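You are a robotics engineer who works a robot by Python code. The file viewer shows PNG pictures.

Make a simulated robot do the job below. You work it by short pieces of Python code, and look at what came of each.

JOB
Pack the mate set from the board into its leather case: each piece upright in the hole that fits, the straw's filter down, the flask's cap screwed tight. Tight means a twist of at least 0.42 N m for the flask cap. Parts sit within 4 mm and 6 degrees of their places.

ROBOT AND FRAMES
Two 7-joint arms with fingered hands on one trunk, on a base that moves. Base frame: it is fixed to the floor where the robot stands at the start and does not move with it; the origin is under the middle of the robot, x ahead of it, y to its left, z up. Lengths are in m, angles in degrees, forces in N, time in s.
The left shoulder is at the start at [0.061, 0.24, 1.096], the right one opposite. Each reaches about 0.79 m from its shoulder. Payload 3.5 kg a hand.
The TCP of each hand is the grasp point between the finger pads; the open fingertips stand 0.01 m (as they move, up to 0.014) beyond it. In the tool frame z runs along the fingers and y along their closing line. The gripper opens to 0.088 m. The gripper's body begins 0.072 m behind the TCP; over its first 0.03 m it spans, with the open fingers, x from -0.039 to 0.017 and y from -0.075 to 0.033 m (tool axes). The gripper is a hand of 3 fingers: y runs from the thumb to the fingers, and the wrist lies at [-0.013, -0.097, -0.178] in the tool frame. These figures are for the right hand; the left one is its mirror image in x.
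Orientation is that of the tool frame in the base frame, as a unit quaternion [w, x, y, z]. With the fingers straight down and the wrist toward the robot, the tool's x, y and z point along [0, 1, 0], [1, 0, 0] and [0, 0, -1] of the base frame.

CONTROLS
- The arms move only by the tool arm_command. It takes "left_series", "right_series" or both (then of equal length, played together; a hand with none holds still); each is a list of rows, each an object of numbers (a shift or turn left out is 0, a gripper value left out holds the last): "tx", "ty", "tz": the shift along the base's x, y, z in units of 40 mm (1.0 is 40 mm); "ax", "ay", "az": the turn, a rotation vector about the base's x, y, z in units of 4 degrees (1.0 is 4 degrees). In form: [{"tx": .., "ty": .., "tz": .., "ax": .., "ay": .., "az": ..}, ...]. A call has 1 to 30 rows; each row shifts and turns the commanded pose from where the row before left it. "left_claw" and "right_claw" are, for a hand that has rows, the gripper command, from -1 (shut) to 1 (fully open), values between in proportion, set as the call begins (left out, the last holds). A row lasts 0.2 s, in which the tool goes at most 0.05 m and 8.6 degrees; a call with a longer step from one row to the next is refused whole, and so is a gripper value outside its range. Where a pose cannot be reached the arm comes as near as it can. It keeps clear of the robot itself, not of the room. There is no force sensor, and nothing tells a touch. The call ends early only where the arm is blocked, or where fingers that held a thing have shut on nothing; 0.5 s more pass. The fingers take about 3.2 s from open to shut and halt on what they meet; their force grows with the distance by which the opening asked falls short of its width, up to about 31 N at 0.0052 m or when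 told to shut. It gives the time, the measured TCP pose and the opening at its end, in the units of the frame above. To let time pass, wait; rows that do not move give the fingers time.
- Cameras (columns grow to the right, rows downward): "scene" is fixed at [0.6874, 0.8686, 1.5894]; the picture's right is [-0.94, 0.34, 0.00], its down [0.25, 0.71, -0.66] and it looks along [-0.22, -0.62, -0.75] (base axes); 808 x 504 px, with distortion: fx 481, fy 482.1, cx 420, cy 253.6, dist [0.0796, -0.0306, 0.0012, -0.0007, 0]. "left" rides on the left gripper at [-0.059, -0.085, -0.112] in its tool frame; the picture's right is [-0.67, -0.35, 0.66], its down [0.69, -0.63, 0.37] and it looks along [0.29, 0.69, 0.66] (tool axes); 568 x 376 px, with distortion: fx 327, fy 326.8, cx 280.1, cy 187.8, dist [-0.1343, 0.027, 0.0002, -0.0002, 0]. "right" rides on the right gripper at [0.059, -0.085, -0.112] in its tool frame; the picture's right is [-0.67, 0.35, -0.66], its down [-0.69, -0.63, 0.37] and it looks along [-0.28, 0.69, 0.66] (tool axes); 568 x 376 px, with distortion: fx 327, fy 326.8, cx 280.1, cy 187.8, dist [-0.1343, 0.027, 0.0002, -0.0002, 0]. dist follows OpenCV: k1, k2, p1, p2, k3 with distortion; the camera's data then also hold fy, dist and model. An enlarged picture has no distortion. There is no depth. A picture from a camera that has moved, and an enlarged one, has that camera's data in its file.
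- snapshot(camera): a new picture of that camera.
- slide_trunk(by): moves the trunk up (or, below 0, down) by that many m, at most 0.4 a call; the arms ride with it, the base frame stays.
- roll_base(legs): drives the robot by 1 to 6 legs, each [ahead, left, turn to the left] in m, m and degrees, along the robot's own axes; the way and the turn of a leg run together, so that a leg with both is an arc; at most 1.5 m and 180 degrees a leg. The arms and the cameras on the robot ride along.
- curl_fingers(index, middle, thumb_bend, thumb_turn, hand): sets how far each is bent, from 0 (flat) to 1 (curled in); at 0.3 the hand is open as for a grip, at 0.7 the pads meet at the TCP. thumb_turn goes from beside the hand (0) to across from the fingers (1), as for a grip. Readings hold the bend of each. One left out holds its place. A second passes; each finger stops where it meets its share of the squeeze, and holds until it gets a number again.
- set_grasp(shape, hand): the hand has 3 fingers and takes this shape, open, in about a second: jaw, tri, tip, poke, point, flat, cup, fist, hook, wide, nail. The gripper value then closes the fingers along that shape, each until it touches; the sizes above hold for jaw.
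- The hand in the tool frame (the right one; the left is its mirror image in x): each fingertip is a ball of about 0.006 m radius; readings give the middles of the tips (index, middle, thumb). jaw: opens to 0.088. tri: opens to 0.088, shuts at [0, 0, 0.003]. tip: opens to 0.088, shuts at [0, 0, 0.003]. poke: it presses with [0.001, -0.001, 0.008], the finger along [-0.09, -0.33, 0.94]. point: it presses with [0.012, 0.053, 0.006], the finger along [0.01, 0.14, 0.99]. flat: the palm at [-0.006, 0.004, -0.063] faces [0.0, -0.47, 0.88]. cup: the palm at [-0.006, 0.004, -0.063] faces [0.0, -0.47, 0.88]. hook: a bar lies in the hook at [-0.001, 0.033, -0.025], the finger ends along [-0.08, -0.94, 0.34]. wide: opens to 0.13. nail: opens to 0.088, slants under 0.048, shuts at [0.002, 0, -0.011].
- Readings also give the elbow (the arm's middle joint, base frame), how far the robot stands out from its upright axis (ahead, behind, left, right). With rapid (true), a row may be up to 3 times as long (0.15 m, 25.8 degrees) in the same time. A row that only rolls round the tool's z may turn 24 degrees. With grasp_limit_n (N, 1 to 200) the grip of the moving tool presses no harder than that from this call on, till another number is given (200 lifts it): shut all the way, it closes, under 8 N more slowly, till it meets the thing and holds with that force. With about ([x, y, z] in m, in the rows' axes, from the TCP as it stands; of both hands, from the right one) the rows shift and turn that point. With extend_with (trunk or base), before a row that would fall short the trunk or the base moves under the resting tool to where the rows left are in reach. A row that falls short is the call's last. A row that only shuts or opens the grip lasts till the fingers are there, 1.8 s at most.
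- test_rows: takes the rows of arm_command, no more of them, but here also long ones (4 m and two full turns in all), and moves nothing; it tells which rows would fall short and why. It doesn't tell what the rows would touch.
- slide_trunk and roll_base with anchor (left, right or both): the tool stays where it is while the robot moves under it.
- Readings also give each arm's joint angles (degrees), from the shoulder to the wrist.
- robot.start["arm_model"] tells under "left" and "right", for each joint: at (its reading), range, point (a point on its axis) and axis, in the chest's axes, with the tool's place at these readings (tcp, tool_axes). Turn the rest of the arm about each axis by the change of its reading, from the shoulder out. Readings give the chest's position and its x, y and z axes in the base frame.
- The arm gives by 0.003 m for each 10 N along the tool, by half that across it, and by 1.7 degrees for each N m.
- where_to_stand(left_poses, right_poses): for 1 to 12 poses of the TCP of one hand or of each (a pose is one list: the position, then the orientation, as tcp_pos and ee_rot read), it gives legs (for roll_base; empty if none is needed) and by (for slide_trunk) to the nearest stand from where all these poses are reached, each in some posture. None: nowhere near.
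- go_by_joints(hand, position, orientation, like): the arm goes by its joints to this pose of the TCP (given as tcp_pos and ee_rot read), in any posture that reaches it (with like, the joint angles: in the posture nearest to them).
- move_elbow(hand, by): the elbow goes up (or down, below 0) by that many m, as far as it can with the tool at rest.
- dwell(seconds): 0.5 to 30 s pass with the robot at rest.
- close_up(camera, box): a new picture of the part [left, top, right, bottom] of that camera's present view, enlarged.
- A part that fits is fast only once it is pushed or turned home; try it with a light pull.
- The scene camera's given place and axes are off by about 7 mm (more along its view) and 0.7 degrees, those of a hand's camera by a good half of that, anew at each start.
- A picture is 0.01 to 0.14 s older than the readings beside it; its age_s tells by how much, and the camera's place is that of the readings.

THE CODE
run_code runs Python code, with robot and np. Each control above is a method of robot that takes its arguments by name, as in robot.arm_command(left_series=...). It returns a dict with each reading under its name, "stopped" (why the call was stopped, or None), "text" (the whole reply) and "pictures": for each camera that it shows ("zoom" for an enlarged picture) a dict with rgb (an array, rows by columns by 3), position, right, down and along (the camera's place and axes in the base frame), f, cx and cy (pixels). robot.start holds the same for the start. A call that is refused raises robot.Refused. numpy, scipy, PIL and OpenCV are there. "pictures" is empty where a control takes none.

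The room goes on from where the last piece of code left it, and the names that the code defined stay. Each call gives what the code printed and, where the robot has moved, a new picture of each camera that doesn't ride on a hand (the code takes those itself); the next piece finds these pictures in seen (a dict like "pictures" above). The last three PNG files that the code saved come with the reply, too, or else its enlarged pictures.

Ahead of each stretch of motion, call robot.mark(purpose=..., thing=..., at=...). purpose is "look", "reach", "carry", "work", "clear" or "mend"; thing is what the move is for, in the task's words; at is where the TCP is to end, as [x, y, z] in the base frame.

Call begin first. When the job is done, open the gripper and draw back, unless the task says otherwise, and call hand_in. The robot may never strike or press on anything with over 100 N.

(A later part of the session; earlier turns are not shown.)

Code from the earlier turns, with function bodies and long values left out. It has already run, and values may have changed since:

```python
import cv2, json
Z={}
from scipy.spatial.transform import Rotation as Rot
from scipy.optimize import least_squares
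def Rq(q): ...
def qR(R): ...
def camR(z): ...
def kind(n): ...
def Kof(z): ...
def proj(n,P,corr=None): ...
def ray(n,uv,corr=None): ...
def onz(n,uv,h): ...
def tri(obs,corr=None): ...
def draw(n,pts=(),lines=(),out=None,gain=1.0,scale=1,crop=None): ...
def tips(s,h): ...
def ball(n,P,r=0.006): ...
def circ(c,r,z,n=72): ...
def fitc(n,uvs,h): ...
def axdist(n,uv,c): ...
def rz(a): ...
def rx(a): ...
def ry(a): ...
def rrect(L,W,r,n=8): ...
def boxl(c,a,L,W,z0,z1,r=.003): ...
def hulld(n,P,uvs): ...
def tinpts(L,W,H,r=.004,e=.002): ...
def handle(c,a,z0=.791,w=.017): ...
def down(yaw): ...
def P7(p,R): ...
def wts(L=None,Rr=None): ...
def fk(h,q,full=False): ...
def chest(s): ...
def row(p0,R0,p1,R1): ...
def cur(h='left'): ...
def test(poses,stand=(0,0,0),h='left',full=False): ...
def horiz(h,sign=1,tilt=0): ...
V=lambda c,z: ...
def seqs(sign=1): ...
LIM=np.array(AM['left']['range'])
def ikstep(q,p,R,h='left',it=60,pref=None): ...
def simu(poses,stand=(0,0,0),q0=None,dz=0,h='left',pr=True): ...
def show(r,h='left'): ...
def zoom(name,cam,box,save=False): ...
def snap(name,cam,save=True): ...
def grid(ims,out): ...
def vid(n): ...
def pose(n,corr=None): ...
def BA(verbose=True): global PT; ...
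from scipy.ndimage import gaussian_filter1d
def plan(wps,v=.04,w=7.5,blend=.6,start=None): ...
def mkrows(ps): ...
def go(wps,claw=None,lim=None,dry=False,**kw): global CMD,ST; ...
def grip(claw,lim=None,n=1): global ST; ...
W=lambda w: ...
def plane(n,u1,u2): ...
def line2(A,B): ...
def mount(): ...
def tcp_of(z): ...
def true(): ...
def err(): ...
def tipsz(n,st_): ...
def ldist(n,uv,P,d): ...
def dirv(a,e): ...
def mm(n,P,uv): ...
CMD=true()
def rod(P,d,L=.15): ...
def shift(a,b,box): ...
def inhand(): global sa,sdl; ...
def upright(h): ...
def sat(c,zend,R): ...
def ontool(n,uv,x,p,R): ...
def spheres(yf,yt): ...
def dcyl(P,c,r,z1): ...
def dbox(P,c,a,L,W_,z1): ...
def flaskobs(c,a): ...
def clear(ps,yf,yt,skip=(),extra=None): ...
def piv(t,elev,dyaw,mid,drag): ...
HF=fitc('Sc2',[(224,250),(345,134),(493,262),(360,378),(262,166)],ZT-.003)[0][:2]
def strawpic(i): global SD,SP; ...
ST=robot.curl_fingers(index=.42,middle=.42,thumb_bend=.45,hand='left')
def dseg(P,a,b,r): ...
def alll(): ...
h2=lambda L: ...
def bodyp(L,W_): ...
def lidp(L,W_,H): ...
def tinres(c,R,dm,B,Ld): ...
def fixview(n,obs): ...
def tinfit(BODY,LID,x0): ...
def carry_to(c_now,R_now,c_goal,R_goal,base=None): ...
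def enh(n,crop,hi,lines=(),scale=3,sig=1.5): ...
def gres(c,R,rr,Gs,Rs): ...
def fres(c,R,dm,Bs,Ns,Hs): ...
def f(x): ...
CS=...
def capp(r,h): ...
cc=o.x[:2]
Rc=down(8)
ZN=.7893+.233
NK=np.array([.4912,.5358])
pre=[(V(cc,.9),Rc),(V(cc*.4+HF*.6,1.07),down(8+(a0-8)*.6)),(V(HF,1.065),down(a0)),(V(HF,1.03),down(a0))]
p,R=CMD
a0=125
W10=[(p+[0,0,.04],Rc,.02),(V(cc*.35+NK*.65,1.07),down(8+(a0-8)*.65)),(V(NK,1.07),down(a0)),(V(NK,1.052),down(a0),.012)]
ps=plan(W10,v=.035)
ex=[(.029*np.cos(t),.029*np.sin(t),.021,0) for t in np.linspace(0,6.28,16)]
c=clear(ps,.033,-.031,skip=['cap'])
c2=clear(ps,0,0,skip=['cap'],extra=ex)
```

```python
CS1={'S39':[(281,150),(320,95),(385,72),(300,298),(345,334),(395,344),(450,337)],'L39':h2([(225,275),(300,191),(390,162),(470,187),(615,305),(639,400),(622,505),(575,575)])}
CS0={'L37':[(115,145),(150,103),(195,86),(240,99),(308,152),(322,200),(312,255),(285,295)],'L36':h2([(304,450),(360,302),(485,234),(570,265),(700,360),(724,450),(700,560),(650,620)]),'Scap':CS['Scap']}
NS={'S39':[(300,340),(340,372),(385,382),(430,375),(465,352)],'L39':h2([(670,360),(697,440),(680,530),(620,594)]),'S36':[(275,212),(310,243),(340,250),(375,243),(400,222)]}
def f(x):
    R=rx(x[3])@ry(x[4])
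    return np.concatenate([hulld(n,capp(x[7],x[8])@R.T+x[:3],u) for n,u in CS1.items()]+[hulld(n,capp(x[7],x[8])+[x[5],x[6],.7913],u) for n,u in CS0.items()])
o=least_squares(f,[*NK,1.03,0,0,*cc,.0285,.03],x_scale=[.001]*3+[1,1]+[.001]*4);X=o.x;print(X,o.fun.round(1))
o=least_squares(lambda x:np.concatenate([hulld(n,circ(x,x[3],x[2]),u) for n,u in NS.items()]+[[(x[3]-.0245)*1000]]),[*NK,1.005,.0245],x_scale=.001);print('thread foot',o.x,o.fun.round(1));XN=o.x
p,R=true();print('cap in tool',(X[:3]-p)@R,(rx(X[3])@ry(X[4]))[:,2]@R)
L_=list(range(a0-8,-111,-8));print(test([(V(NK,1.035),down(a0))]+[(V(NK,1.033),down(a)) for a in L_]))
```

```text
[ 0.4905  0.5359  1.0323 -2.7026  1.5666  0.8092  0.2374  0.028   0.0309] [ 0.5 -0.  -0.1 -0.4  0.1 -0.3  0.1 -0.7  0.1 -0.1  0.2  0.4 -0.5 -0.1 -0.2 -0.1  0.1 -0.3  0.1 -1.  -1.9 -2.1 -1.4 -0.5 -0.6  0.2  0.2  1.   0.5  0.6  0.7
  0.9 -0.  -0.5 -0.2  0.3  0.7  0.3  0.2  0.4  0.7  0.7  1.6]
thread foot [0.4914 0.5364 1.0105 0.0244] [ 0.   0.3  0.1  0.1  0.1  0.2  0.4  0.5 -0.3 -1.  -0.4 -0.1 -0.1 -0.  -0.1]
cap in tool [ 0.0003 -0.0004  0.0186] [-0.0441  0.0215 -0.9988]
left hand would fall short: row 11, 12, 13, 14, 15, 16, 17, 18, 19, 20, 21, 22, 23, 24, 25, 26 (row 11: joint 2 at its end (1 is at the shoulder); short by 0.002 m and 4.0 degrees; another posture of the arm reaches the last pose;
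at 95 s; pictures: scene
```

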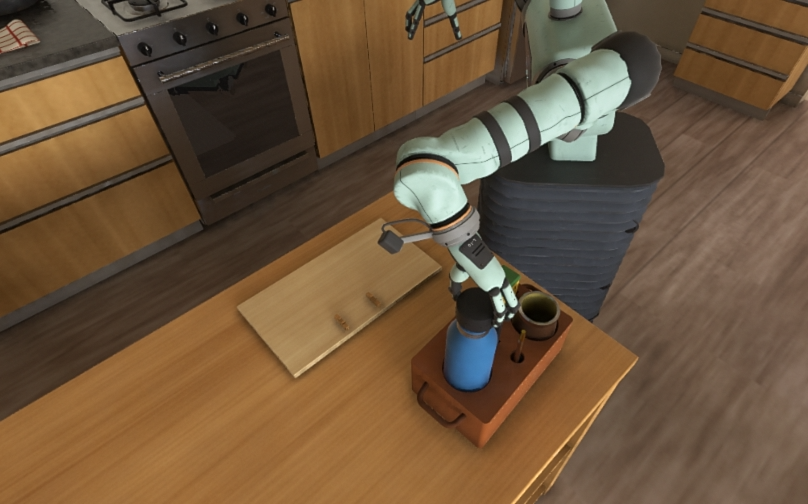

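```python
for stp in(8,12,15,18,22):
  for a1 in(125,110,95):
    L_=list(range(a1-stp,-101,-stp));print(stp,a1,test([(V(NK,1.035),down(a1))]+[(V(NK,1.033),down(a)) for a in L_])[:170])
from scipy.ndimage import map_coordinates
def refine(n,pts,cen,rng=5):
    im=cv2.GaussianBlur(Z[n]['rgb'].astype(np.float32),(0,0),.8);out=[]
    for u in np.array(pts,float):
        d=u-cen;d/=np.linalg.norm(d);tt=np.arange(-rng,rng+.01,.25);tg=np.array([-d[1],d[0]])
        pr=np.mean([[map_coordinates(im[...,c],[(u+k*tg)[1]+tt*d[1],(u+k*tg)[0]+tt*d[0]],order=1) for c in range(3)] for k in(-2,0,2)],0)
        g=gaussian_filter1d(np.linalg.norm(np.gradient(pr,axis=1),axis=0),2);out.append(u+tt[g.argmax()]*d)
    return np.array(out)
def outline(n,P,ranges,step=5):
    uv=proj(n,P);h=cv2.convexHull(uv.astype(np.float32))[:,0,:].astype(float);cen=(h.min(0)+h.max(0))/2
    from scipy.spatial import ConvexHull
    e=ConvexHull(uv).equations;pts=[]
    for a,b in ranges:
        for t in np.radians(np.arange(a,b+.1,step)):
            d=np.array([np.cos(t),-np.sin(t)]);den=e[:,:2]@d;k=-(e[:,:2]@cen+e[:,2])/den;pts.append(cen+k[den>0].min()*d)
    return refine(n,pts,cen)
Pn=capp(X[7],X[8])@(rx(X[3])@ry(X[4])).T+X[:3];P0=capp(X[7],X[8])+[X[5],X[6],.7913]
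E1={'S39':outline('S39',Pn,[(85,140),(160,305)]),'L39':outline('L39',Pn,[(-45,110),(150,165)])}
E0={'L37':outline('L37',P0+[0,.002,.001],[(-55,100),(140,160)]),'L36':outline('L36',P0,[(-65,185)]),'Scap':outline('Scap',P0,[(0,355)])}
def capq(r,h,r2,e): return np.vstack([circ((0,0),r2,0,96),circ((0,0),r2,.013,96),circ((0,0),r,h-e,96),circ((0,0),r-.3*e,h-.3*e,96),circ((0,0),r-e,h,96)])
def f(x):
    M=capq(*x[5:9]);R=rx(x[3])@ry(x[4])
    return np.concatenate([hulld('S39',M@R.T+x[:3],E1['S39']),hulld('L39',M@R.T+x[:3]+x[17:20],E1['L39']),hulld('Scap',M+[x[9],x[10],.7913],E0['Scap']),hulld('L36',M+[x[9],x[10],.7913]+x[11:14],E0['L36']),hulld('L37',M+[x[9],x[10],.7913]+x[14:17],E0['L37']),x[11:20]*200,[(x[8]-.002)*100]])
o=least_squares(f,[*X[:5],.028,.03,.0285,.002,*X[5:7]]+[0]*9,x_scale=[.001]*3+[1,1]+[.001]*15,loss='soft_l1',f_scale=.3);X2=o.x;print(X2,np.std(o.fun),np.sqrt(np.diag(np.linalg.inv(o.jac.T@o.jac)))[:5]*.2)
p,R=true();print('cap in tool',(X2[:3]+X2[17:20]-p)@R,(rx(X2[3])@ry(X2[4]))[:,2]@R,shift('L38','L39',[130,90,300,250]))
```

```text
8 125 left hand would fall short: row 11, 12, 13, 14, 15, 16, 17, 18, 19, 20, 21, 22, 23, 24, 25, 26 (row 11: joint 2 at its end (1 is at the shoulder); short by 0.002 m and 4.
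8 110 left hand would fall short: row 9, 10, 11, 12, 13, 14, 15, 16, 17, 18, 19, 20, 21, 22, 23, 24, 25, 26, 27 (row 9: joint 2 at its end (1 is at the shoulder); short by 0.00
8 95 left hand would fall short: row 8, 9, 10, 11, 12, 13, 14, 15, 16, 17, 18, 19, 20, 21, 22, 23, 24, 25 (row 8: joint 2 at its end (1 is at the shoulder); short by 0.002 m a
12 125 left hand would fall short: row 8, 9, 10, 11, 12, 13, 14, 15, 16, 17, 18, 19 (row 8: joint 2 at its end (1 is at the shoulder); short by 0.002 m and 7.0 degrees; another 
12 110 left hand would fall short: row 7, 8, 9, 10, 11, 12, 13, 14, 15, 16, 17, 18 (row 7: joint 2 at its end (1 is at the shoulder); short by 0.001 m and 12.0 degrees; another 
12 95 left hand would fall short: row 6, 7, 8, 9, 10, 11, 12, 13, 14, 15, 16, 17 (row 6: joint 2 at its end (1 is at the shoulder); short by 0.002 m and 13.0 degrees; another p
15 125 left hand would fall short: row 7, 8, 9, 10, 11, 12, 13, 14, 15, 16 (row 7: joint 2 at its end (1 is at the shoulder); short by 0.001 m and 15.0 degrees; another posture 
15 110 left hand would fall short: row 6, 7, 8, 9, 10, 11, 12, 13, 14, 15 (row 6: joint 2 at its end (1 is at the shoulder); short by 0.001 m and 15.0 degrees; another posture o
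15 95 left hand would fall short: row 5, 6, 7, 8, 9, 10, 11, 12, 13, 14 (row 5: joint 2 at its end (1 is at the shoulder); short by 0.001 m and 15.0 degrees; another posture of
18 125 left hand would fall short: row 6, 7, 8, 9, 10, 11, 12, 13 (row 6: joint 2 at its end (1 is at the shoulder); short by 0.002 m and 13.0 degrees; another posture of the ar
18 110 left hand would fall short: row 5, 6, 7, 8, 9, 10, 11, 12 (row 5: joint 2 at its end (1 is at the shoulder); short by 0.001 m and 12.0 degrees; another posture of the arm
18 95 left hand would fall short: row 4, 5, 6, 7, 8, 9, 10, 11 (row 4: joint 2 at its end (1 is at the shoulder); short by 0.002 m and 7.0 degrees; another posture of the arm r
22 125 left hand would fall short: row 5, 6, 7, 8, 9, 10, 11 (row 5: joint 2 at its end (1 is at the shoulder); short by 0.001 m and 12.0 degrees; another posture of the arm rea
22 110 left hand would fall short: row 4, 5, 6, 7, 8, 9, 10 (row 4: joint 2 at its end (1 is at the shoulder); short by 0.001 m and 5.0 degrees; another posture of the arm reach
22 95 left hand would fall short: row 4, 5, 6, 7, 8, 9 (row 4: joint 2 at its end (1 is at the shoulder); short by 0.001 m and 21.0 degrees; another posture of the arm reaches 
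[0.489  0.5353 1.0317 0.8935 1.012  0.0293 0.0273 0.0295 0.0016 0.8093 0.2353 0.0006 0.0028 0.0005 0.0009 0.0045 0.0019 0.     0.0018 0.0007] 0.2979077745490019 [0.0003 0.0005 0.0008 0.4618 0.4977]
cap in tool [0.0007 0.0014 0.0185] [-0.0003 -0.0244 -0.9997] (array([1.6596, 0.2802], dtype=float32), 0.9226493971291141)
at 95 s; pictures: scene
```

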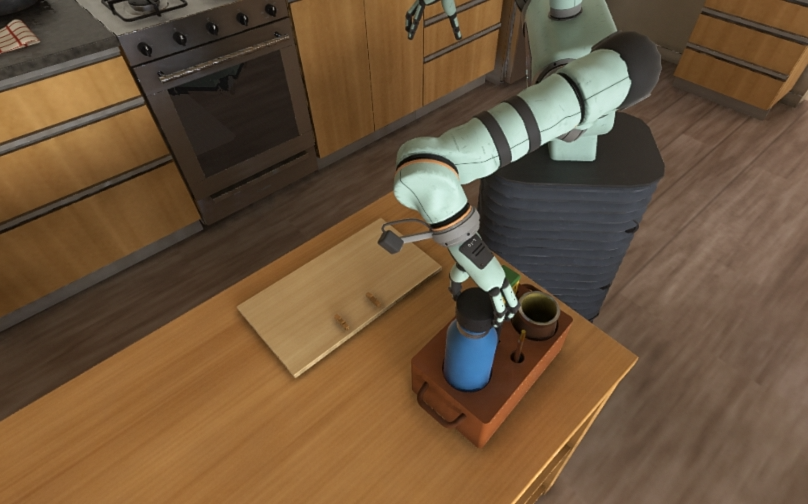

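```python
cp,cR=chest(ST)
def ikmin(q,p,R):
    q=np.array(q,float)
    for k in range(30):
        P,Rt,pts,axs=fk('left',q,True);e=np.r_[p-P,.2*Rot.from_matrix(R@Rt.T).as_rotvec()]
        if np.linalg.norm(e)<1e-5:break
        J=np.vstack([np.cross(axs,P-pts).T,.2*axs.T]);q=q+np.degrees(J.T@np.linalg.solve(J@J.T+1e-6*np.eye(6),e))
    return q
def elb(q): return cp+cR@fk('left',q,True)[2][3]
def selfm(q,n=60,step=4):
    P0_,R0__=fk('left',q);out=[np.array(q)];prev=None
    for i in range(n):
        P,Rt,pts,axs=fk('left',q,True);J=np.vstack([np.cross(axs,P-pts).T,.2*axs.T]);nn=np.linalg.svd(J)[2][-1]
        if prev is None: nn*=1 if elb(q+nn)[2]<elb(q)[2] else -1
        elif nn@prev<0: nn=-nn
        prev=nn;q=ikmin(q+step*nn,P0_,R0__);out.append(q)
    return out
def stroke(q,n):
    P0_,R0__=fk('left',q);out=[]
    for a in range(5,n+1,5): q=ikmin(q,P0_,cR.T@rz(-a)@cR@R0__);out.append(q)
    return np.array(out)
q0=np.array(ST['left_joint angles'])
for pre in(0,30,55):
    q1=stroke(q0,pre)[-1] if pre else q0;print('after',pre)
    for q in selfm(q1,70)[::7]:
        Q=stroke(q,240-pre);ok=((Q>LIM[:,0])&(Q<LIM[:,1])).all(1);n=(np.argmin(ok) if not ok.all() else len(ok))*5
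        print('  ',q.round(),elb(q).round(3),'stroke',n+pre,Q[min(n//5,len(Q)-1)].round())
```

```text
after 0
   [  28.  135.  -48.   86.  144. -115.  161.] [0.256 0.402 1.29 ] stroke 65 [ 73. 148. -78. 107. 108. -74.  86.]
   [  48.  130.  -55.   87.  142. -129.  171.] [0.248 0.429 1.26 ] stroke 70 [ 91. 147. -84. 107. 105. -83.  82.]
   [  68.  126.  -67.   88.  143. -142.  180.] [0.246 0.445 1.234] stroke 0 [  71.  128.  -69.   90.  138. -139.  174.]
   [  87.  125.  -79.   88.  146. -154.  190.] [0.247 0.455 1.213] stroke 0 [  92.  126.  -83.   90.  141. -152.  183.]
   [ 102.  125.  -90.   88.  154. -169.  202.] [0.249 0.46  1.196] stroke 0 [ 109.  126.  -95.   90.  150. -168.  197.]
   [ 106.  125.  -92.   88.  169. -185.  218.] [0.249 0.461 1.193] stroke 0 [ 111.  126.  -96.   90.  169. -188.  217.]
   [  96.  125.  -86.   88.  186. -198.  231.] [0.248 0.458 1.203] stroke 0 [ 100.  126.  -88.   90.  187. -202.  231.]
   [  81.  125.  -76.   88.  200. -209.  242.] [0.247 0.453 1.218] stroke 0 [  84.  127.  -77.   90.  202. -213.  242.]
   [  65.  127.  -65.   87.  215. -220.  251.] [0.246 0.443 1.237] stroke 0 [  67.  128.  -67.   90.  216. -224.  250.]
   [  47.  130.  -55.   87.  229. -231.  258.] [0.248 0.429 1.26 ] stroke 0 [  50.  131.  -57.   89.  230. -235.  257.]
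   [  31.  134.  -49.   86.  245. -243.  264.] [0.255 0.406 1.286] stroke 0 [  33.  135.  -51.   89.  245. -247.  263.]
after 30
   [ 49. 140. -62. 100. 123. -97. 132.] [0.204 0.416 1.29 ] stroke 65 [ 73. 148. -78. 107. 108. -74.  86.]
   [  69.  136.  -71.  100.  120. -111.  139.] [0.198 0.444 1.252] stroke 75 [ 96. 148. -86. 107. 105. -83.  76.]
   [  90.  134.  -82.  101.  119. -125.  145.] [0.199 0.462 1.214] stroke 75 [116. 148. -92. 107. 102. -99.  79.]
   [ 111.  134.  -93.  101.  119. -139.  151.] [0.204 0.472 1.178] stroke 70 [ 137.  148.  -99.  107.  100. -119.   89.]
   [ 129.  135. -103.  101.  123. -154.  160.] [0.214 0.476 1.144] stroke 55 [ 158.  148. -109.  106.  103. -150.  116.]
   [ 141.  136. -110.  100.  133. -172.  173.] [0.222 0.476 1.122] stroke 30 [ 147.  139. -111.  102.  131. -175.  168.]
   [ 141.  136. -110.  100.  149. -188.  189.] [0.222 0.476 1.122] stroke 30 [ 145.  138. -110.  102.  150. -192.  186.]
   [ 133.  135. -106.  100.  166. -201.  204.] [0.216 0.476 1.137] stroke 30 [ 136.  137. -106.  102.  167. -205.  202.]
   [ 121.  134.  -99.  101.  183. -213.  217.] [0.209 0.475 1.159] stroke 30 [ 123.  136. -100.  102.  184. -217.  215.]
   [ 106.  134.  -91.  101.  198. -225.  228.] [0.203 0.471 1.186] stroke 30 [ 108.  135.  -91.  102.  199. -228.  226.]
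   [  89.  134.  -81.  101.  212. -236.  238.] [0.199 0.461 1.216] stroke 30 [  91.  136.  -82.  102.  213. -239.  236.]
after 55
   [ 64. 145. -72. 106. 111. -82. 105.] [0.161 0.429 1.276] stroke 65 [ 73. 148. -78. 107. 108. -74.  86.]
   [ 85. 142. -80. 106. 107. -97. 110.] [0.157 0.456 1.228] stroke 75 [ 97. 148. -87. 107. 104. -85.  76.]
   [ 106.  141.  -90.  107.  105. -112.  113.] [0.163 0.473 1.179] stroke 75 [ 118.  148.  -93.  107.  102. -101.   79.]
   [ 127.  142.  -99.  106.  104. -127.  117.] [0.177 0.48  1.13 ] stroke 70 [ 137.  148. -100.  107.  100. -119.   89.]
   [ 147.  145. -107.  106.  105. -144.  122.] [0.2   0.476 1.083] stroke 60 [ 154.  148. -106.  107.  101. -142.  107.]
   [ 164.  148. -112.  106.  110. -164.  130.] [0.226 0.464 1.045] stroke 55 [ 170.  150. -112.  106.  107. -165.  123.]
   [ 169.  149. -113.  106.  123. -182.  144.] [0.236 0.458 1.034] stroke 55 [ 174.  151. -112.  106.  124. -186.  140.]
   [ 164.  148. -112.  106.  140. -195.  161.] [0.227 0.463 1.044] stroke 55 [ 167.  150. -111.  106.  142. -199.  157.]
   [ 156.  146. -109.  106.  158. -207.  177.] [0.212 0.471 1.064] stroke 55 [ 158.  148. -109.  106.  160. -210.  173.]
   [ 144.  144. -105.  106.  175. -219.  191.] [0.195 0.477 1.091] stroke 55 [ 146.  146. -105.  107.  177. -222.  188.]
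   [ 130.  142. -100.  106.  191. -230.  204.] [0.18  0.48  1.124] stroke 55 [ 132.  144. -100.  107.  193. -233.  201.]
at 95 s; pictures: none, as the robot has not moved
```

```python
def tf(pz,dh,dz): return rz(-dh)@pz[0]-[0,0,dz],rz(-dh)@pz[1]
for dh,dz in[(0,.1),(0,.15),(0,.2),(0,.25),(12,0),(18,0),(23,0),(28,0),(12,.1),(20,.1)]:
    pre=[tf(CMD,dh*t,dz*t) for t in(.25,.5,.75,1)]+[tf((V(NK,1.033),down(125)),dh,dz)]
    L_=list(range(115,-126,-10));seq=pre+[tf((V(NK,1.03),down(a)),dh,dz) for a in L_]
    t=test(seq);import re;m=re.search(r'row (\d+)',t);print(dh,dz,'fails at yaw',([None]*5+L_)[int(m.group(1))-1] if m else None,t[t.find('('):][:60])
    if (dh,dz) in[(0,.2),(23,0)]: simu(pre[3:]+seq[7:26:3])
```

```text
0 0.1 fails at yaw -95 (row 27: joint 1, 5 at its end (1 is at the shoulder); short
0 0.15 fails at yaw None h
0 0.2 fails at yaw None h
    [ 21. 115. -54.  90. 121. -93. 169.] err 0.000 elbow [0.3  0.44 1.2 ] wrist [0.54 0.45 1.03]
    [ 21. 112. -54.  89. 119. -92. 170.] err 0.000 elbow [0.31 0.44 1.19] wrist [0.54 0.45 1.01]
    [ 18. 120. -60. 102.  96. -66. 150.] err 0.000 elbow [0.3  0.43 1.22] wrist [0.49 0.44 1.01]
    [ 19. 126. -70. 109.  66. -39. 138.] err 0.000 elbow [0.28 0.42 1.25] wrist [0.44 0.45 1.01]
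    [ 35. 128. -91. 108.  23. -16. 136.] err 0.000 elbow [0.26 0.43 1.25] wrist [0.4  0.49 1.01]
    [  76.  131. -124.   98.   -9.    9.  116.] err 0.000 elbow [0.21 0.46 1.21] wrist [0.39 0.54 1.01]
    [  90.  128. -135.   83.  -10.   41.   75.] err 0.000 elbow [0.22 0.47 1.19] wrist [0.41 0.59 1.01]
    [  80.  114. -138.   65.   -6.   74.   36.] err 0.000 elbow [0.29 0.45 1.18] wrist [0.45 0.62 1.01]
    [  57.  103. -119.   49.  -22.  101.    7.] err 0.000 elbow [0.33 0.44 1.14] wrist [0.5  0.63 1.01]
0 0.25 fails at yaw None h
12 0 fails at yaw -75 (row 25: joint 5 at its end (1 is at the shoulder); short by
18 0 fails at yaw -75 (row 25: joint 5 at its end (1 is at the shoulder); short by
23 0 fails at yaw -45 (row 22: joint 1, 5 at its end (1 is at the shoulder); short
    [ -44.  147.   35.   60.  152. -125.  165.] err 0.001 elbow [0.39 0.28 1.26] wrist [0.67 0.2  1.23]
    [ -46.  146.   36.   61.  150. -122.  165.] err 0.000 elbow [0.4  0.28 1.25] wrist [0.67 0.2  1.21]
    [ -39.  134.   41.   81.  124. -108.  143.] err 0.000 elbow [0.37 0.34 1.25] wrist [0.62 0.21 1.21]
    [-33. 121.  42.  92. 107. -93. 113.] err 0.000 elbow [0.34 0.4  1.23] wrist [0.58 0.25 1.21]
    [-25. 110.  40.  95. 103. -78.  74.] err 0.000 elbow [0.31 0.43 1.2 ] wrist [0.56 0.29 1.21]
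    [-18. 106.  35.  89. 119. -68.  28.] err 0.000 elbow [0.31 0.44 1.18] wrist [0.57 0.34 1.21]
    [-20. 115.  23.  75. 158. -68. -24.] err 0.000 elbow [0.32 0.42 1.21] wrist [0.61 0.38 1.21]
    [-66. 124.  78.  49. 164. -99. -47.] err 0.064 elbow [0.36 0.38 1.2 ] wrist [0.65 0.39 1.25]
    [ -66.  135.  114.   29.  164. -143.  -45.] err 0.163 elbow [0.39 0.33 1.22] wrist [0.63 0.38 1.36]
28 0 fails at yaw None (row 4: joint 2, 7 at its end (1 is at the shoulder); short 
12 0.1 fails at yaw -95 (row 27: joint 5 at its end (1 is at the shoulder); short by
20 0.1 fails at yaw -95 (row 27: joint 5 at its end (1 is at the shoulder); short by
at 95 s; pictures: scene
```

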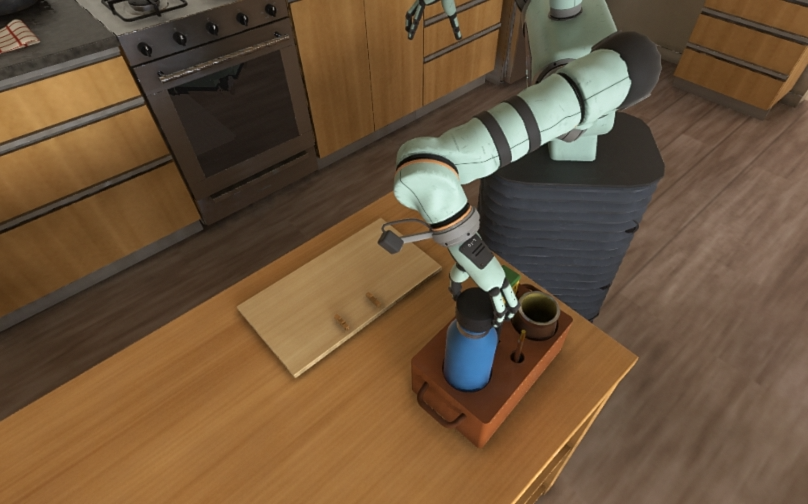

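```python
robot.mark(purpose='carry',thing='flask cap',at=[float(NK[0]),float(NK[1]),1.03])
ST=robot.slide_trunk(by=.14,anchor='left');print(ST['text']);print(err())
L_=list(range(115,-156,-10));t=test([(V(NK,1.033),down(125))]+[(V(NK,1.03),down(a)) for a in L_]);print(t)
simu([(V(NK,1.03),down(a)) for a in range(125,-126,-25)])
zoom('L40','left',[230,130,460,345]);zoom('S40','scene',[410,275,545,360],True);draw('L40',out='o1',gain=1.6,scale=2);
```

```text
time: 98.9
left_tcp_pos: [0.4915, 0.5366, 1.0509]
left_ee_rot: [-0.003, -0.298, 0.955, -0.001]
left_grip_width: 0.0491
left_shape: jaw
left_bend: [0.46, 0.46, 0.49, 0.99]
left_fingertips: [[-0.0057, 0.0319, 0.0024], [0.0087, 0.0317, 0.003], [-0.0001, -0.0323, 0.0031]]
left_joint angles: [-43.1, 119.6, 8.4, 79.3, 131.5, -102.4, 168.2]
left_elbow: [0.277, 0.4367, 1.3619]
right_tcp_pos: [0.3351, -0.0744, 1.2796]
right_ee_rot: [0.0, 0.833, 0.553, -0.002]
right_grip_width: 0.0876
right_shape: jaw
right_bend: [0.3, 0.3, 0.3, 0.97]
right_fingertips: [[0.0041, 0.0486, 0.0025], [-0.0092, 0.05, 0.0028], [0.0002, -0.049, 0.0008]]
right_joint angles: [139.4, 37.3, -84.4, 109.2, -110.0, 98.8, -109.2]
right_elbow: [0.128, -0.3119, 1.5032]
trunk travel left (down, up): [-0.319, 0.136]
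robot x, y, heading: [-0.0028, 0.0011, -22.9]
stands out: [0.401, 0.264, 0.722, 0.303]
chest position: [-0.0096, 0.0079, 1.2431]
chest axes: [[0.9194, -0.3897, -0.0521], [0.3902, 0.9207, -0.0022], [0.0489, -0.0183, 0.9986]]
(array([0.491 , 0.5362, 1.0511]), array([-0.2,  0.4, -0.9]), array([-0.21,  0.26, -0.34]))
every row is in reach
    [-53. 124.  10.  77. 133. -93. 164.] err 0.000 elbow [0.3  0.42 1.36] wrist [0.54 0.45 1.21]
    [-16. 121. -23.  93. 111. -81. 150.] err 0.000 elbow [0.26 0.44 1.38] wrist [0.5  0.44 1.21]
    [ -3. 127. -43. 103.  93. -55. 131.] err 0.000 elbow [0.25 0.43 1.41] wrist [0.45 0.45 1.21]
    [  6. 130. -59. 107.  74. -32. 113.] err 0.000 elbow [0.23 0.43 1.42] wrist [0.42 0.47 1.21]
    [  9. 131. -68. 104.  61.  -6.  90.] err 0.000 elbow [0.22 0.43 1.42] wrist [0.4  0.51 1.21]
    [  1. 130. -67.  96.  42.  22.  76.] err 0.000 elbow [0.23 0.43 1.41] wrist [0.39 0.55 1.21]
    [  1. 125. -67.  84.  20.  46.  64.] err 0.000 elbow [0.24 0.45 1.39] wrist [0.41 0.59 1.21]
    [  2. 117. -62.  68.  -5.  70.  51.] err 0.000 elbow [0.24 0.46 1.35] wrist [0.44 0.62 1.21]
    [  8. 106. -53.  52. -38.  97.  34.] err 0.000 elbow [0.26 0.47 1.3 ] wrist [0.48 0.63 1.21]
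    [ 28.  95. -57.  35. -77. 128.   3.] err 0.000 elbow [0.29 0.46 1.26] wrist [0.52 0.63 1.21]
    [  49.   87.  -80.   21. -104.  152.  -42.] err 0.000 elbow [0.34 0.43 1.24] wrist [0.56 0.61 1.21]
at 99 s; pictures: scene, S40.png, o1.png
```

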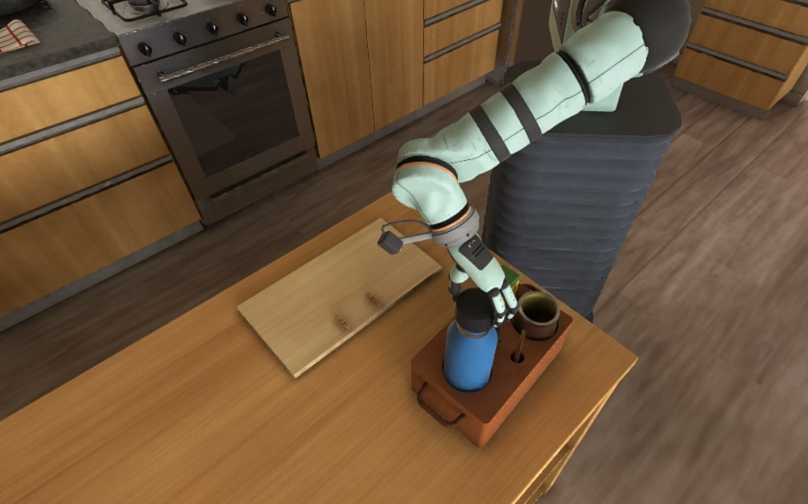

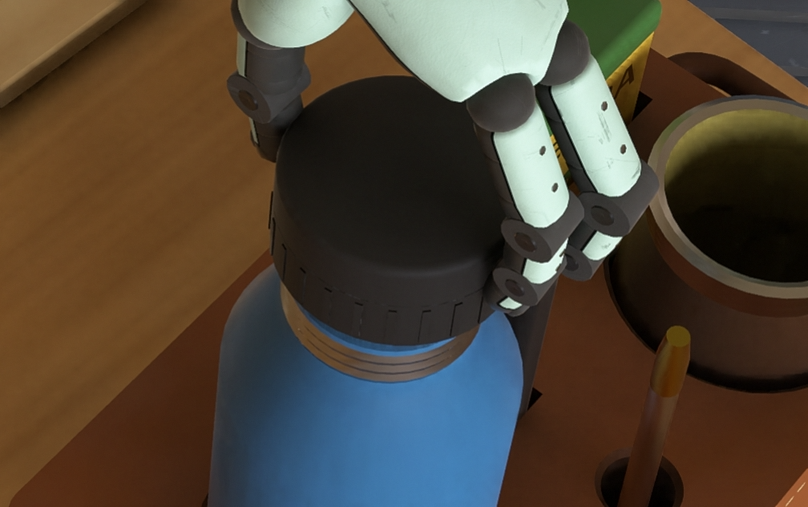

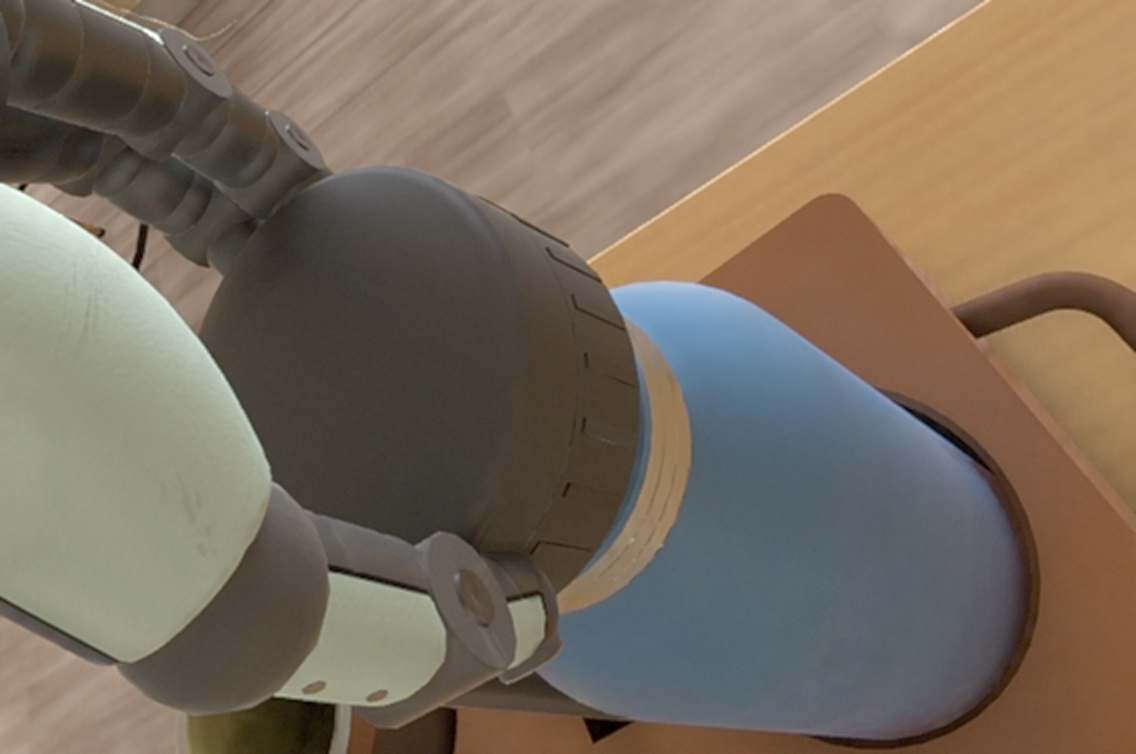

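```python
CM=capq(*X2[5:9])
def capfit(sn,ln,x0,sr=[(85,140),(160,305)],lr=[(-45,110),(150,165)]):
    x=np.r_[x0[:5],0,0,0]
    for it in range(3):
        Pn=CM@(rx(x[3])@ry(x[4])).T+x[:3];Es=outline(sn,Pn,sr,3);El=outline(ln,Pn+x[5:8],lr,3)
        def f(x):
            Pn=CM@(rx(x[3])@ry(x[4])).T+x[:3];return np.r_[hulld(sn,Pn,Es),hulld(ln,Pn+x[5:8],El),x[5:8]*300]
        o=least_squares(f,x,x_scale=[.001]*3+[1,1]+[.001]*3,loss='soft_l1',f_scale=.3);x=o.x
    p,R=tcp_of(Z[ln]);print(x,np.std(o.fun).round(2),'in tool',(x[:3]+x[5:8]-p)@R,np.degrees((rx(x[3])@ry(x[4]))[:,2]@R)[:2]);return x
Xa=capfit('S39','L39',X2);Xb=capfit('S40','L40',X2)
grid([draw(n,gain=2.4,scale=2,crop=[90,70,374,320]) for n in('L37','L38','L39','L40')],'o1')
grid([draw(n,gain=2.4,scale=2,crop=[250,50,540,400]) for n in('S39','S40')],'o2')
```

```text
[ 0.4893  0.5363  1.033   1.8284  1.9139  0.002  -0.0004  0.0011] 0.48 in tool [-0.0003 -0.0009  0.0168] [-0.2226 -2.6815]
[ 0.4903  0.5369  1.0328  3.75    0.5433  0.0003 -0.0004  0.0003] 0.46 in tool [-0.      0.0005  0.018 ] [ 2.0158 -3.4203]
at 99 s; pictures: o1.png, o2.png
```

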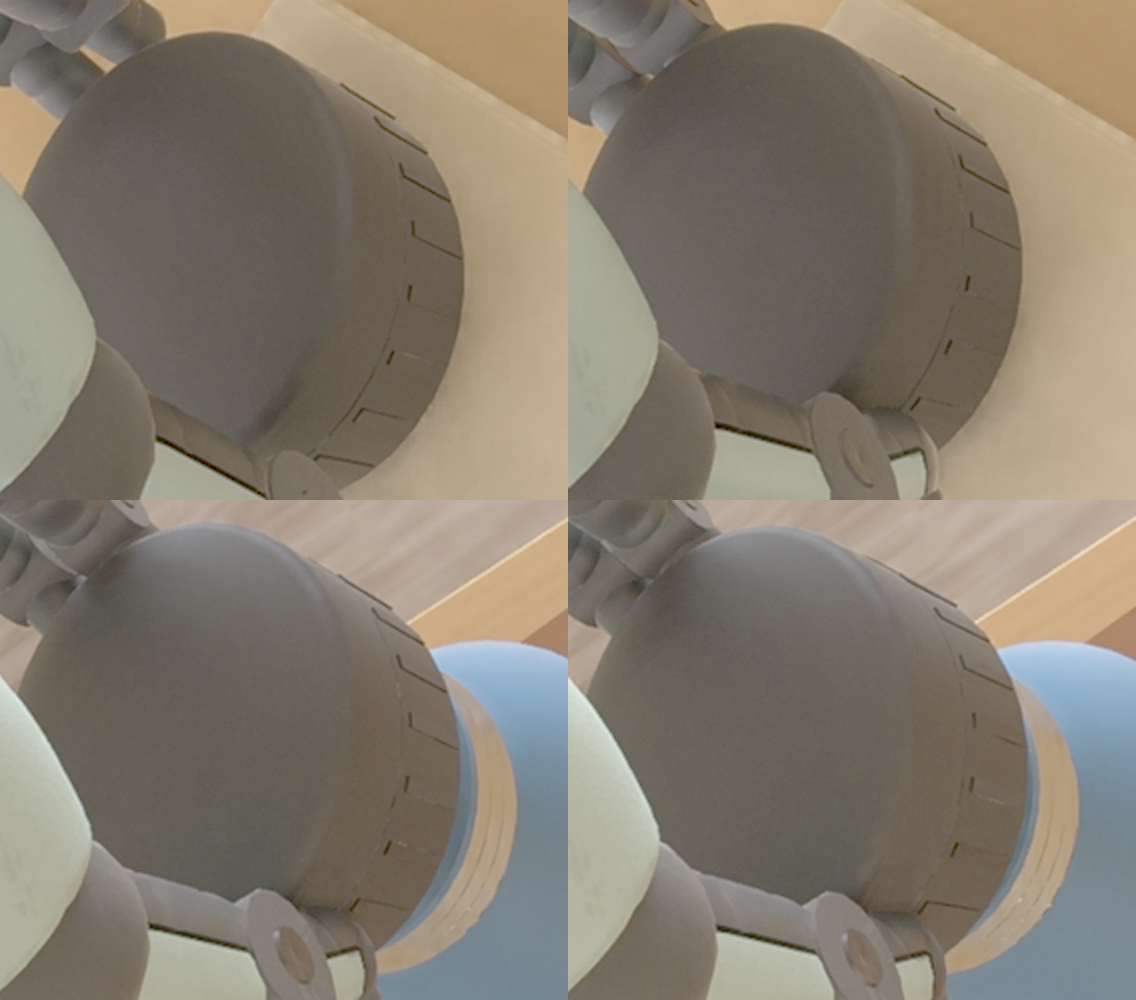

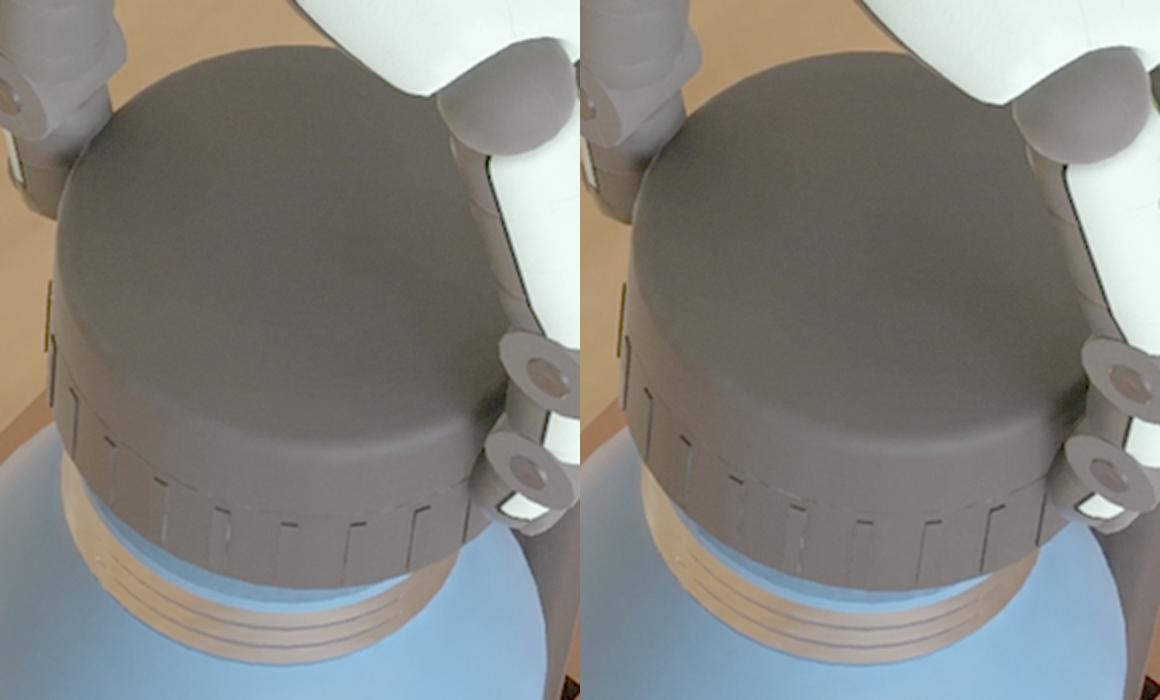

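```python
p,R=CMD
up_t=np.array([np.radians(1.5),np.radians(-1.0),-1]);up_t/=np.linalg.norm(up_t);ct=np.array([0,.0005,.0185])
Rfix=Rot.from_rotvec(np.cross(up_t,[0,0,-1.])).as_matrix()
def capat(yaw,zb,d=(0,0)):
    R=down(yaw)@Rfix;return V(NK+d,zb)-R@ct,R
print(capat(125,1.0335),CMD[0])
go([(*capat(125,1.026,(.0005,-.0003)),.005),(*capat(125,1.015,(.0005,-.0003)),.005)],w=2)
def cappics(i):
    zoom(f'L{i}','left',[230,130,460,345]);zoom(f'S{i}','scene',[410,275,545,360]);draw(f'S{i}',out='o2',gain=1.8);draw(f'L{i}',out='o1',gain=1.8,scale=2)
cappics(41);Xc=capfit('S41','L41',np.r_[NK,1.015,0,0])
```

```text
(array([0.4917, 0.5359, 1.052 ]), array([[-0.819 , -0.5737, -0.0114],
       [-0.5732,  0.8189, -0.0293],
       [ 0.0262, -0.0174, -0.9995]])) [0.4912 0.5358 1.052 ]
6 rows: every row is in reach
t 100.2 stop None tcp [0.4931, 0.5361, 1.0318] q [-0.012, -0.298, 0.954, -0.013] w 0.0489 
 tips [[-0.0049, 0.0332, 0.0033], [0.0094, 0.033, 0.0036], [0.0003, -0.0317, 0.002]] bend [0.46, 0.46, 0.5, 1.0] 
 J [-52.0, 124.6, 8.5, 76.3, 135.6, -93.3, 161.4] elbow [0.2935, 0.4162, 1.3636] base [-0.0028, 0.0011, -22.9] chest [-0.0109, 0.0072, 1.2439]
 err [0.4926 0.5373 1.0329] [ 0.4  1.6 -0.6] [-0.14  0.25 -0.26]
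[ 0.491   0.535   1.0138  1.2257  0.2949 -0.0007  0.0033  0.    ] 0.3 in tool [0.0007 0.0025 0.0191] [ 2.2367 -2.1433]
at 100 s; pictures: scene, o2.png, o1.png
```

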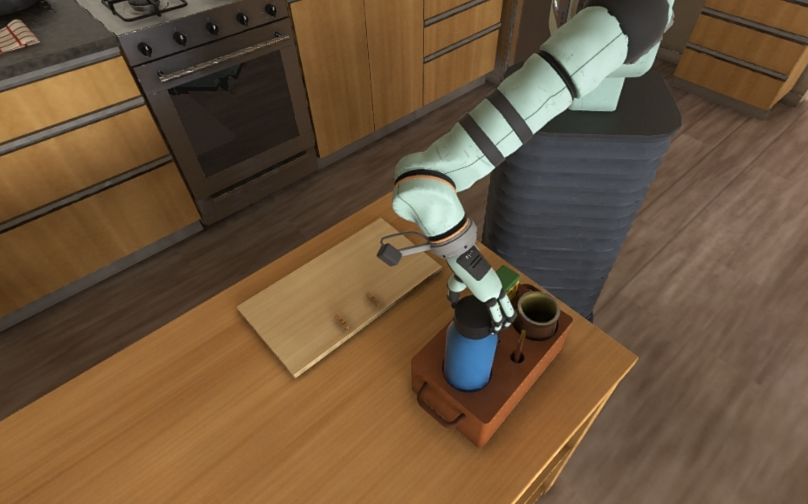

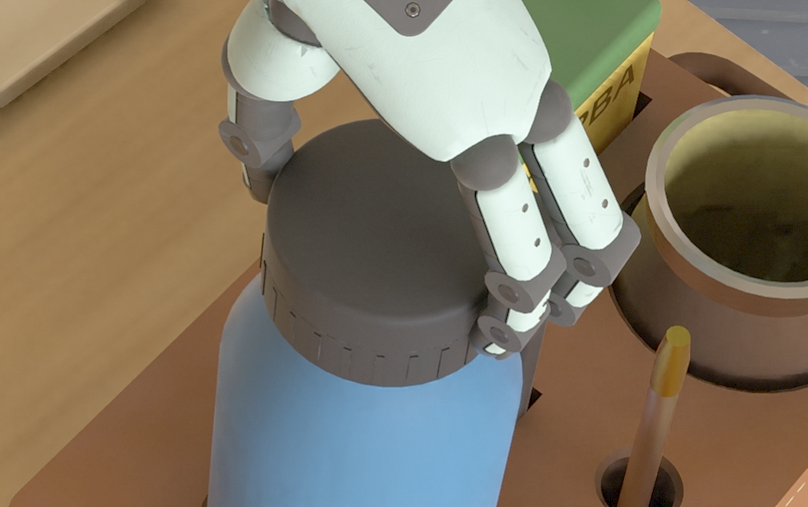

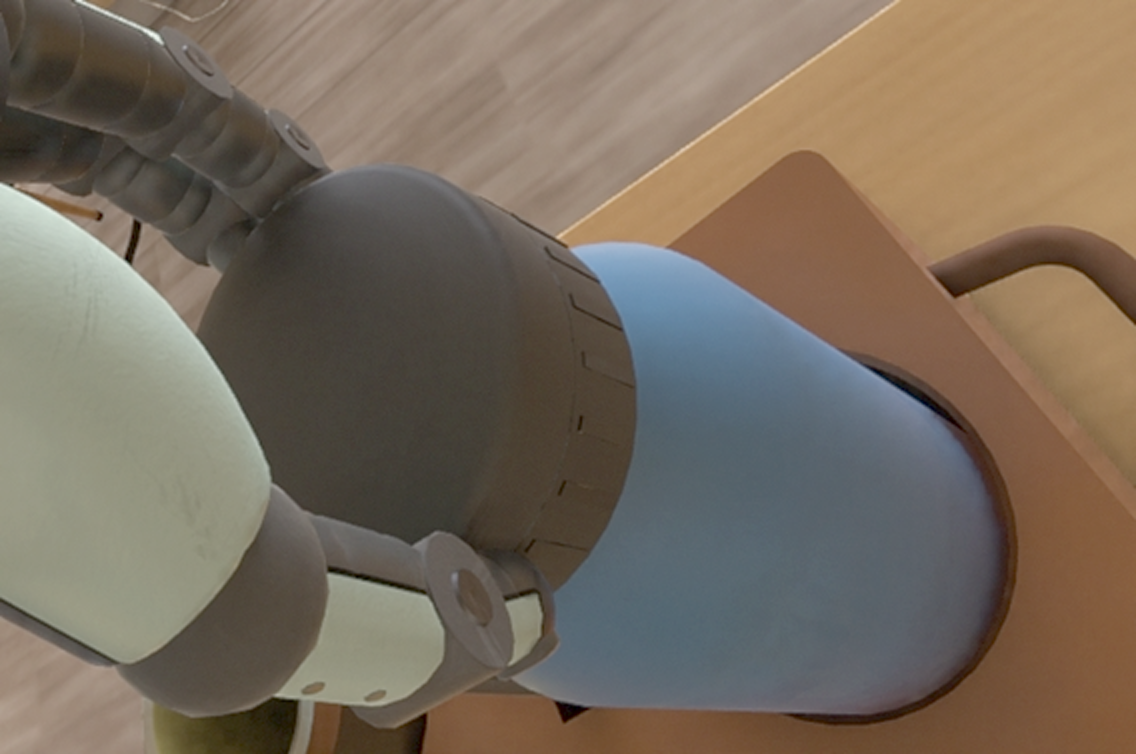

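```python
DD=(.0003,-.0006)
go([(*capat(125,1.009,DD),.004)])
cappics(42);print(shift('S41','S42',[270,200,440,380]),shift('S41','S42',[380,20,600,260]),shift('L40','L41',[130,90,310,260]),shift('L41','L42',[130,90,310,260]),proj('S42',V(NK,1.03))-proj('S42',V(NK,1.036)))
```

```text
4 rows: every row is in reach
t 101.0 stop None tcp [0.4925, 0.5344, 1.031] q [-0.011, -0.298, 0.954, -0.01] w 0.0491 
 tips [[-0.0049, 0.0332, 0.0033], [0.0094, 0.033, 0.0036], [0.0003, -0.0317, 0.002]] bend [0.46, 0.46, 0.51, 1.0] 
 J [-53.8, 125.4, 9.2, 75.8, 135.9, -92.3, 161.0] elbow [0.2978, 0.4179, 1.3634] base [-0.0028, 0.0011, -22.9] chest [-0.0126, 0.0062, 1.2457]
 err [0.4928 0.5358 1.0328] [0.9 0.4 5.3] [ 0.12  0.3  -0.26]
(array([ 1.1616, -2.039 ], dtype=float32), 0.9946572061162283) (array([-0.1627, -0.8948], dtype=float32), 0.9995118121028803) (array([-1.1   , -0.4419], dtype=float32), 0.9727189804671676) (array([-0.33  , -1.0106], dtype=float32), 0.992224465113527) [[-2.2107 14.4789]]
at 101 s; pictures: scene, o2.png, o1.png
```

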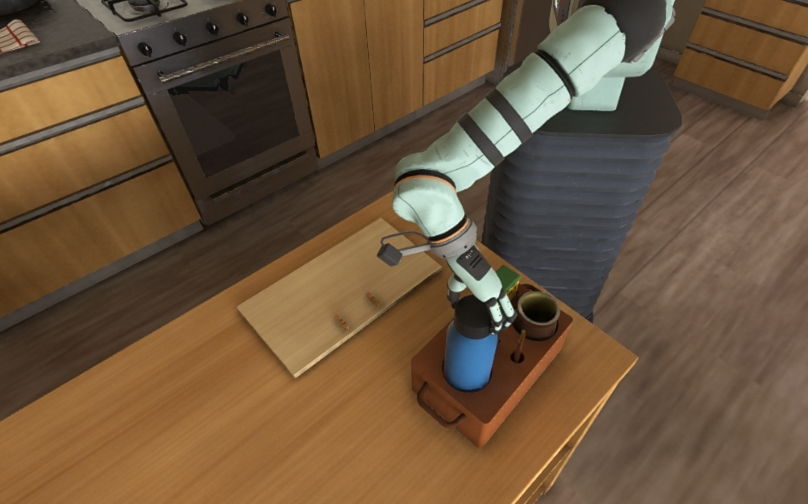

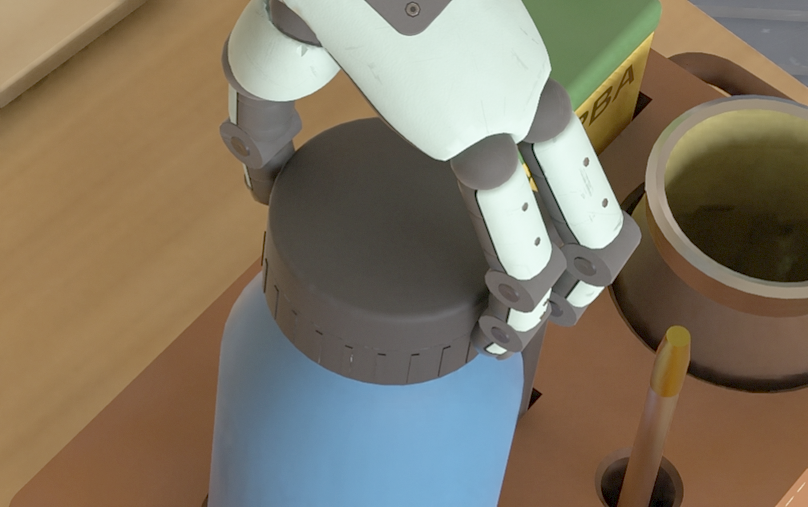

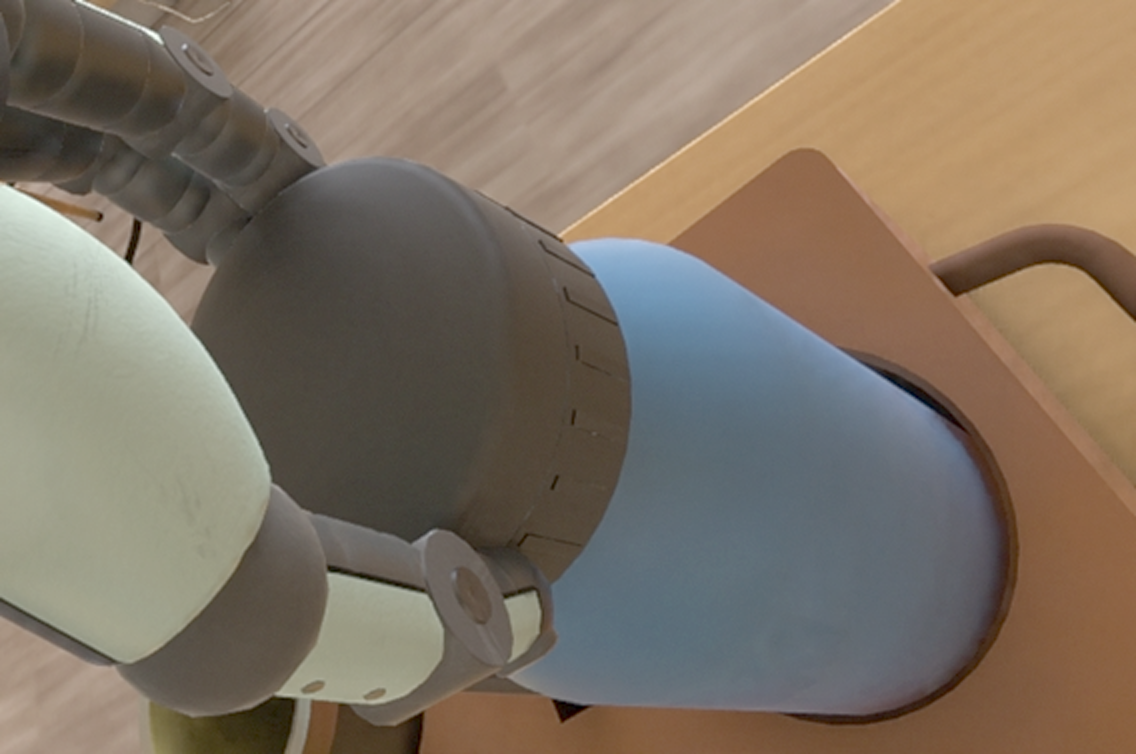

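```python
robot.mark(purpose='work',thing='flask cap',at=[float(NK[0]),float(NK[1]),1.029])
ct=np.array([.0007,.0008,.0185]);DD=(0,-.0004)
def turn(a,b,z0,z1,**kw):
    n=max(1,int(abs(a-b)//20));return go([capat(a+(b-a)*t,z0+(z1-z0)*t,DD) for t in np.arange(1,n+1)/n],**kw)
turn(125,5,1.012,1.011,w=8)
cappics(43);print(shift('S42','S43',[620,300,800,500]))
grid([draw(n,gain=2.4,scale=2,crop=[90,70,374,320]) for n in('L42','L43')],'o1')
```

```text
18 rows: every row is in reach
t 104.9 stop None tcp [0.4894, 0.5342, 1.0306] q [-0.017, 0.675, 0.738, 0.006] w 0.0507 
 tips [[-0.0046, 0.0332, 0.0031], [0.0094, 0.033, 0.0036], [0.002, -0.0313, 0.0027]] bend [0.46, 0.45, 0.48, 1.0] 
 J [-0.8, 132.2, -64.7, 99.4, 48.1, 15.0, 78.5] elbow [0.2318, 0.4239, 1.4247] base [-0.0028, 0.0011, -22.9] chest [-0.0128, 0.0075, 1.2425]
 err [0.4894 0.5343 1.0306] [-1.4  0.1  1.1] [ 0.39 -0.1   0.09]
(array([ 0.0125, -0.0342], dtype=float32), 0.9983932654048838)
at 105 s; pictures: scene, o2.png, o1.png
```

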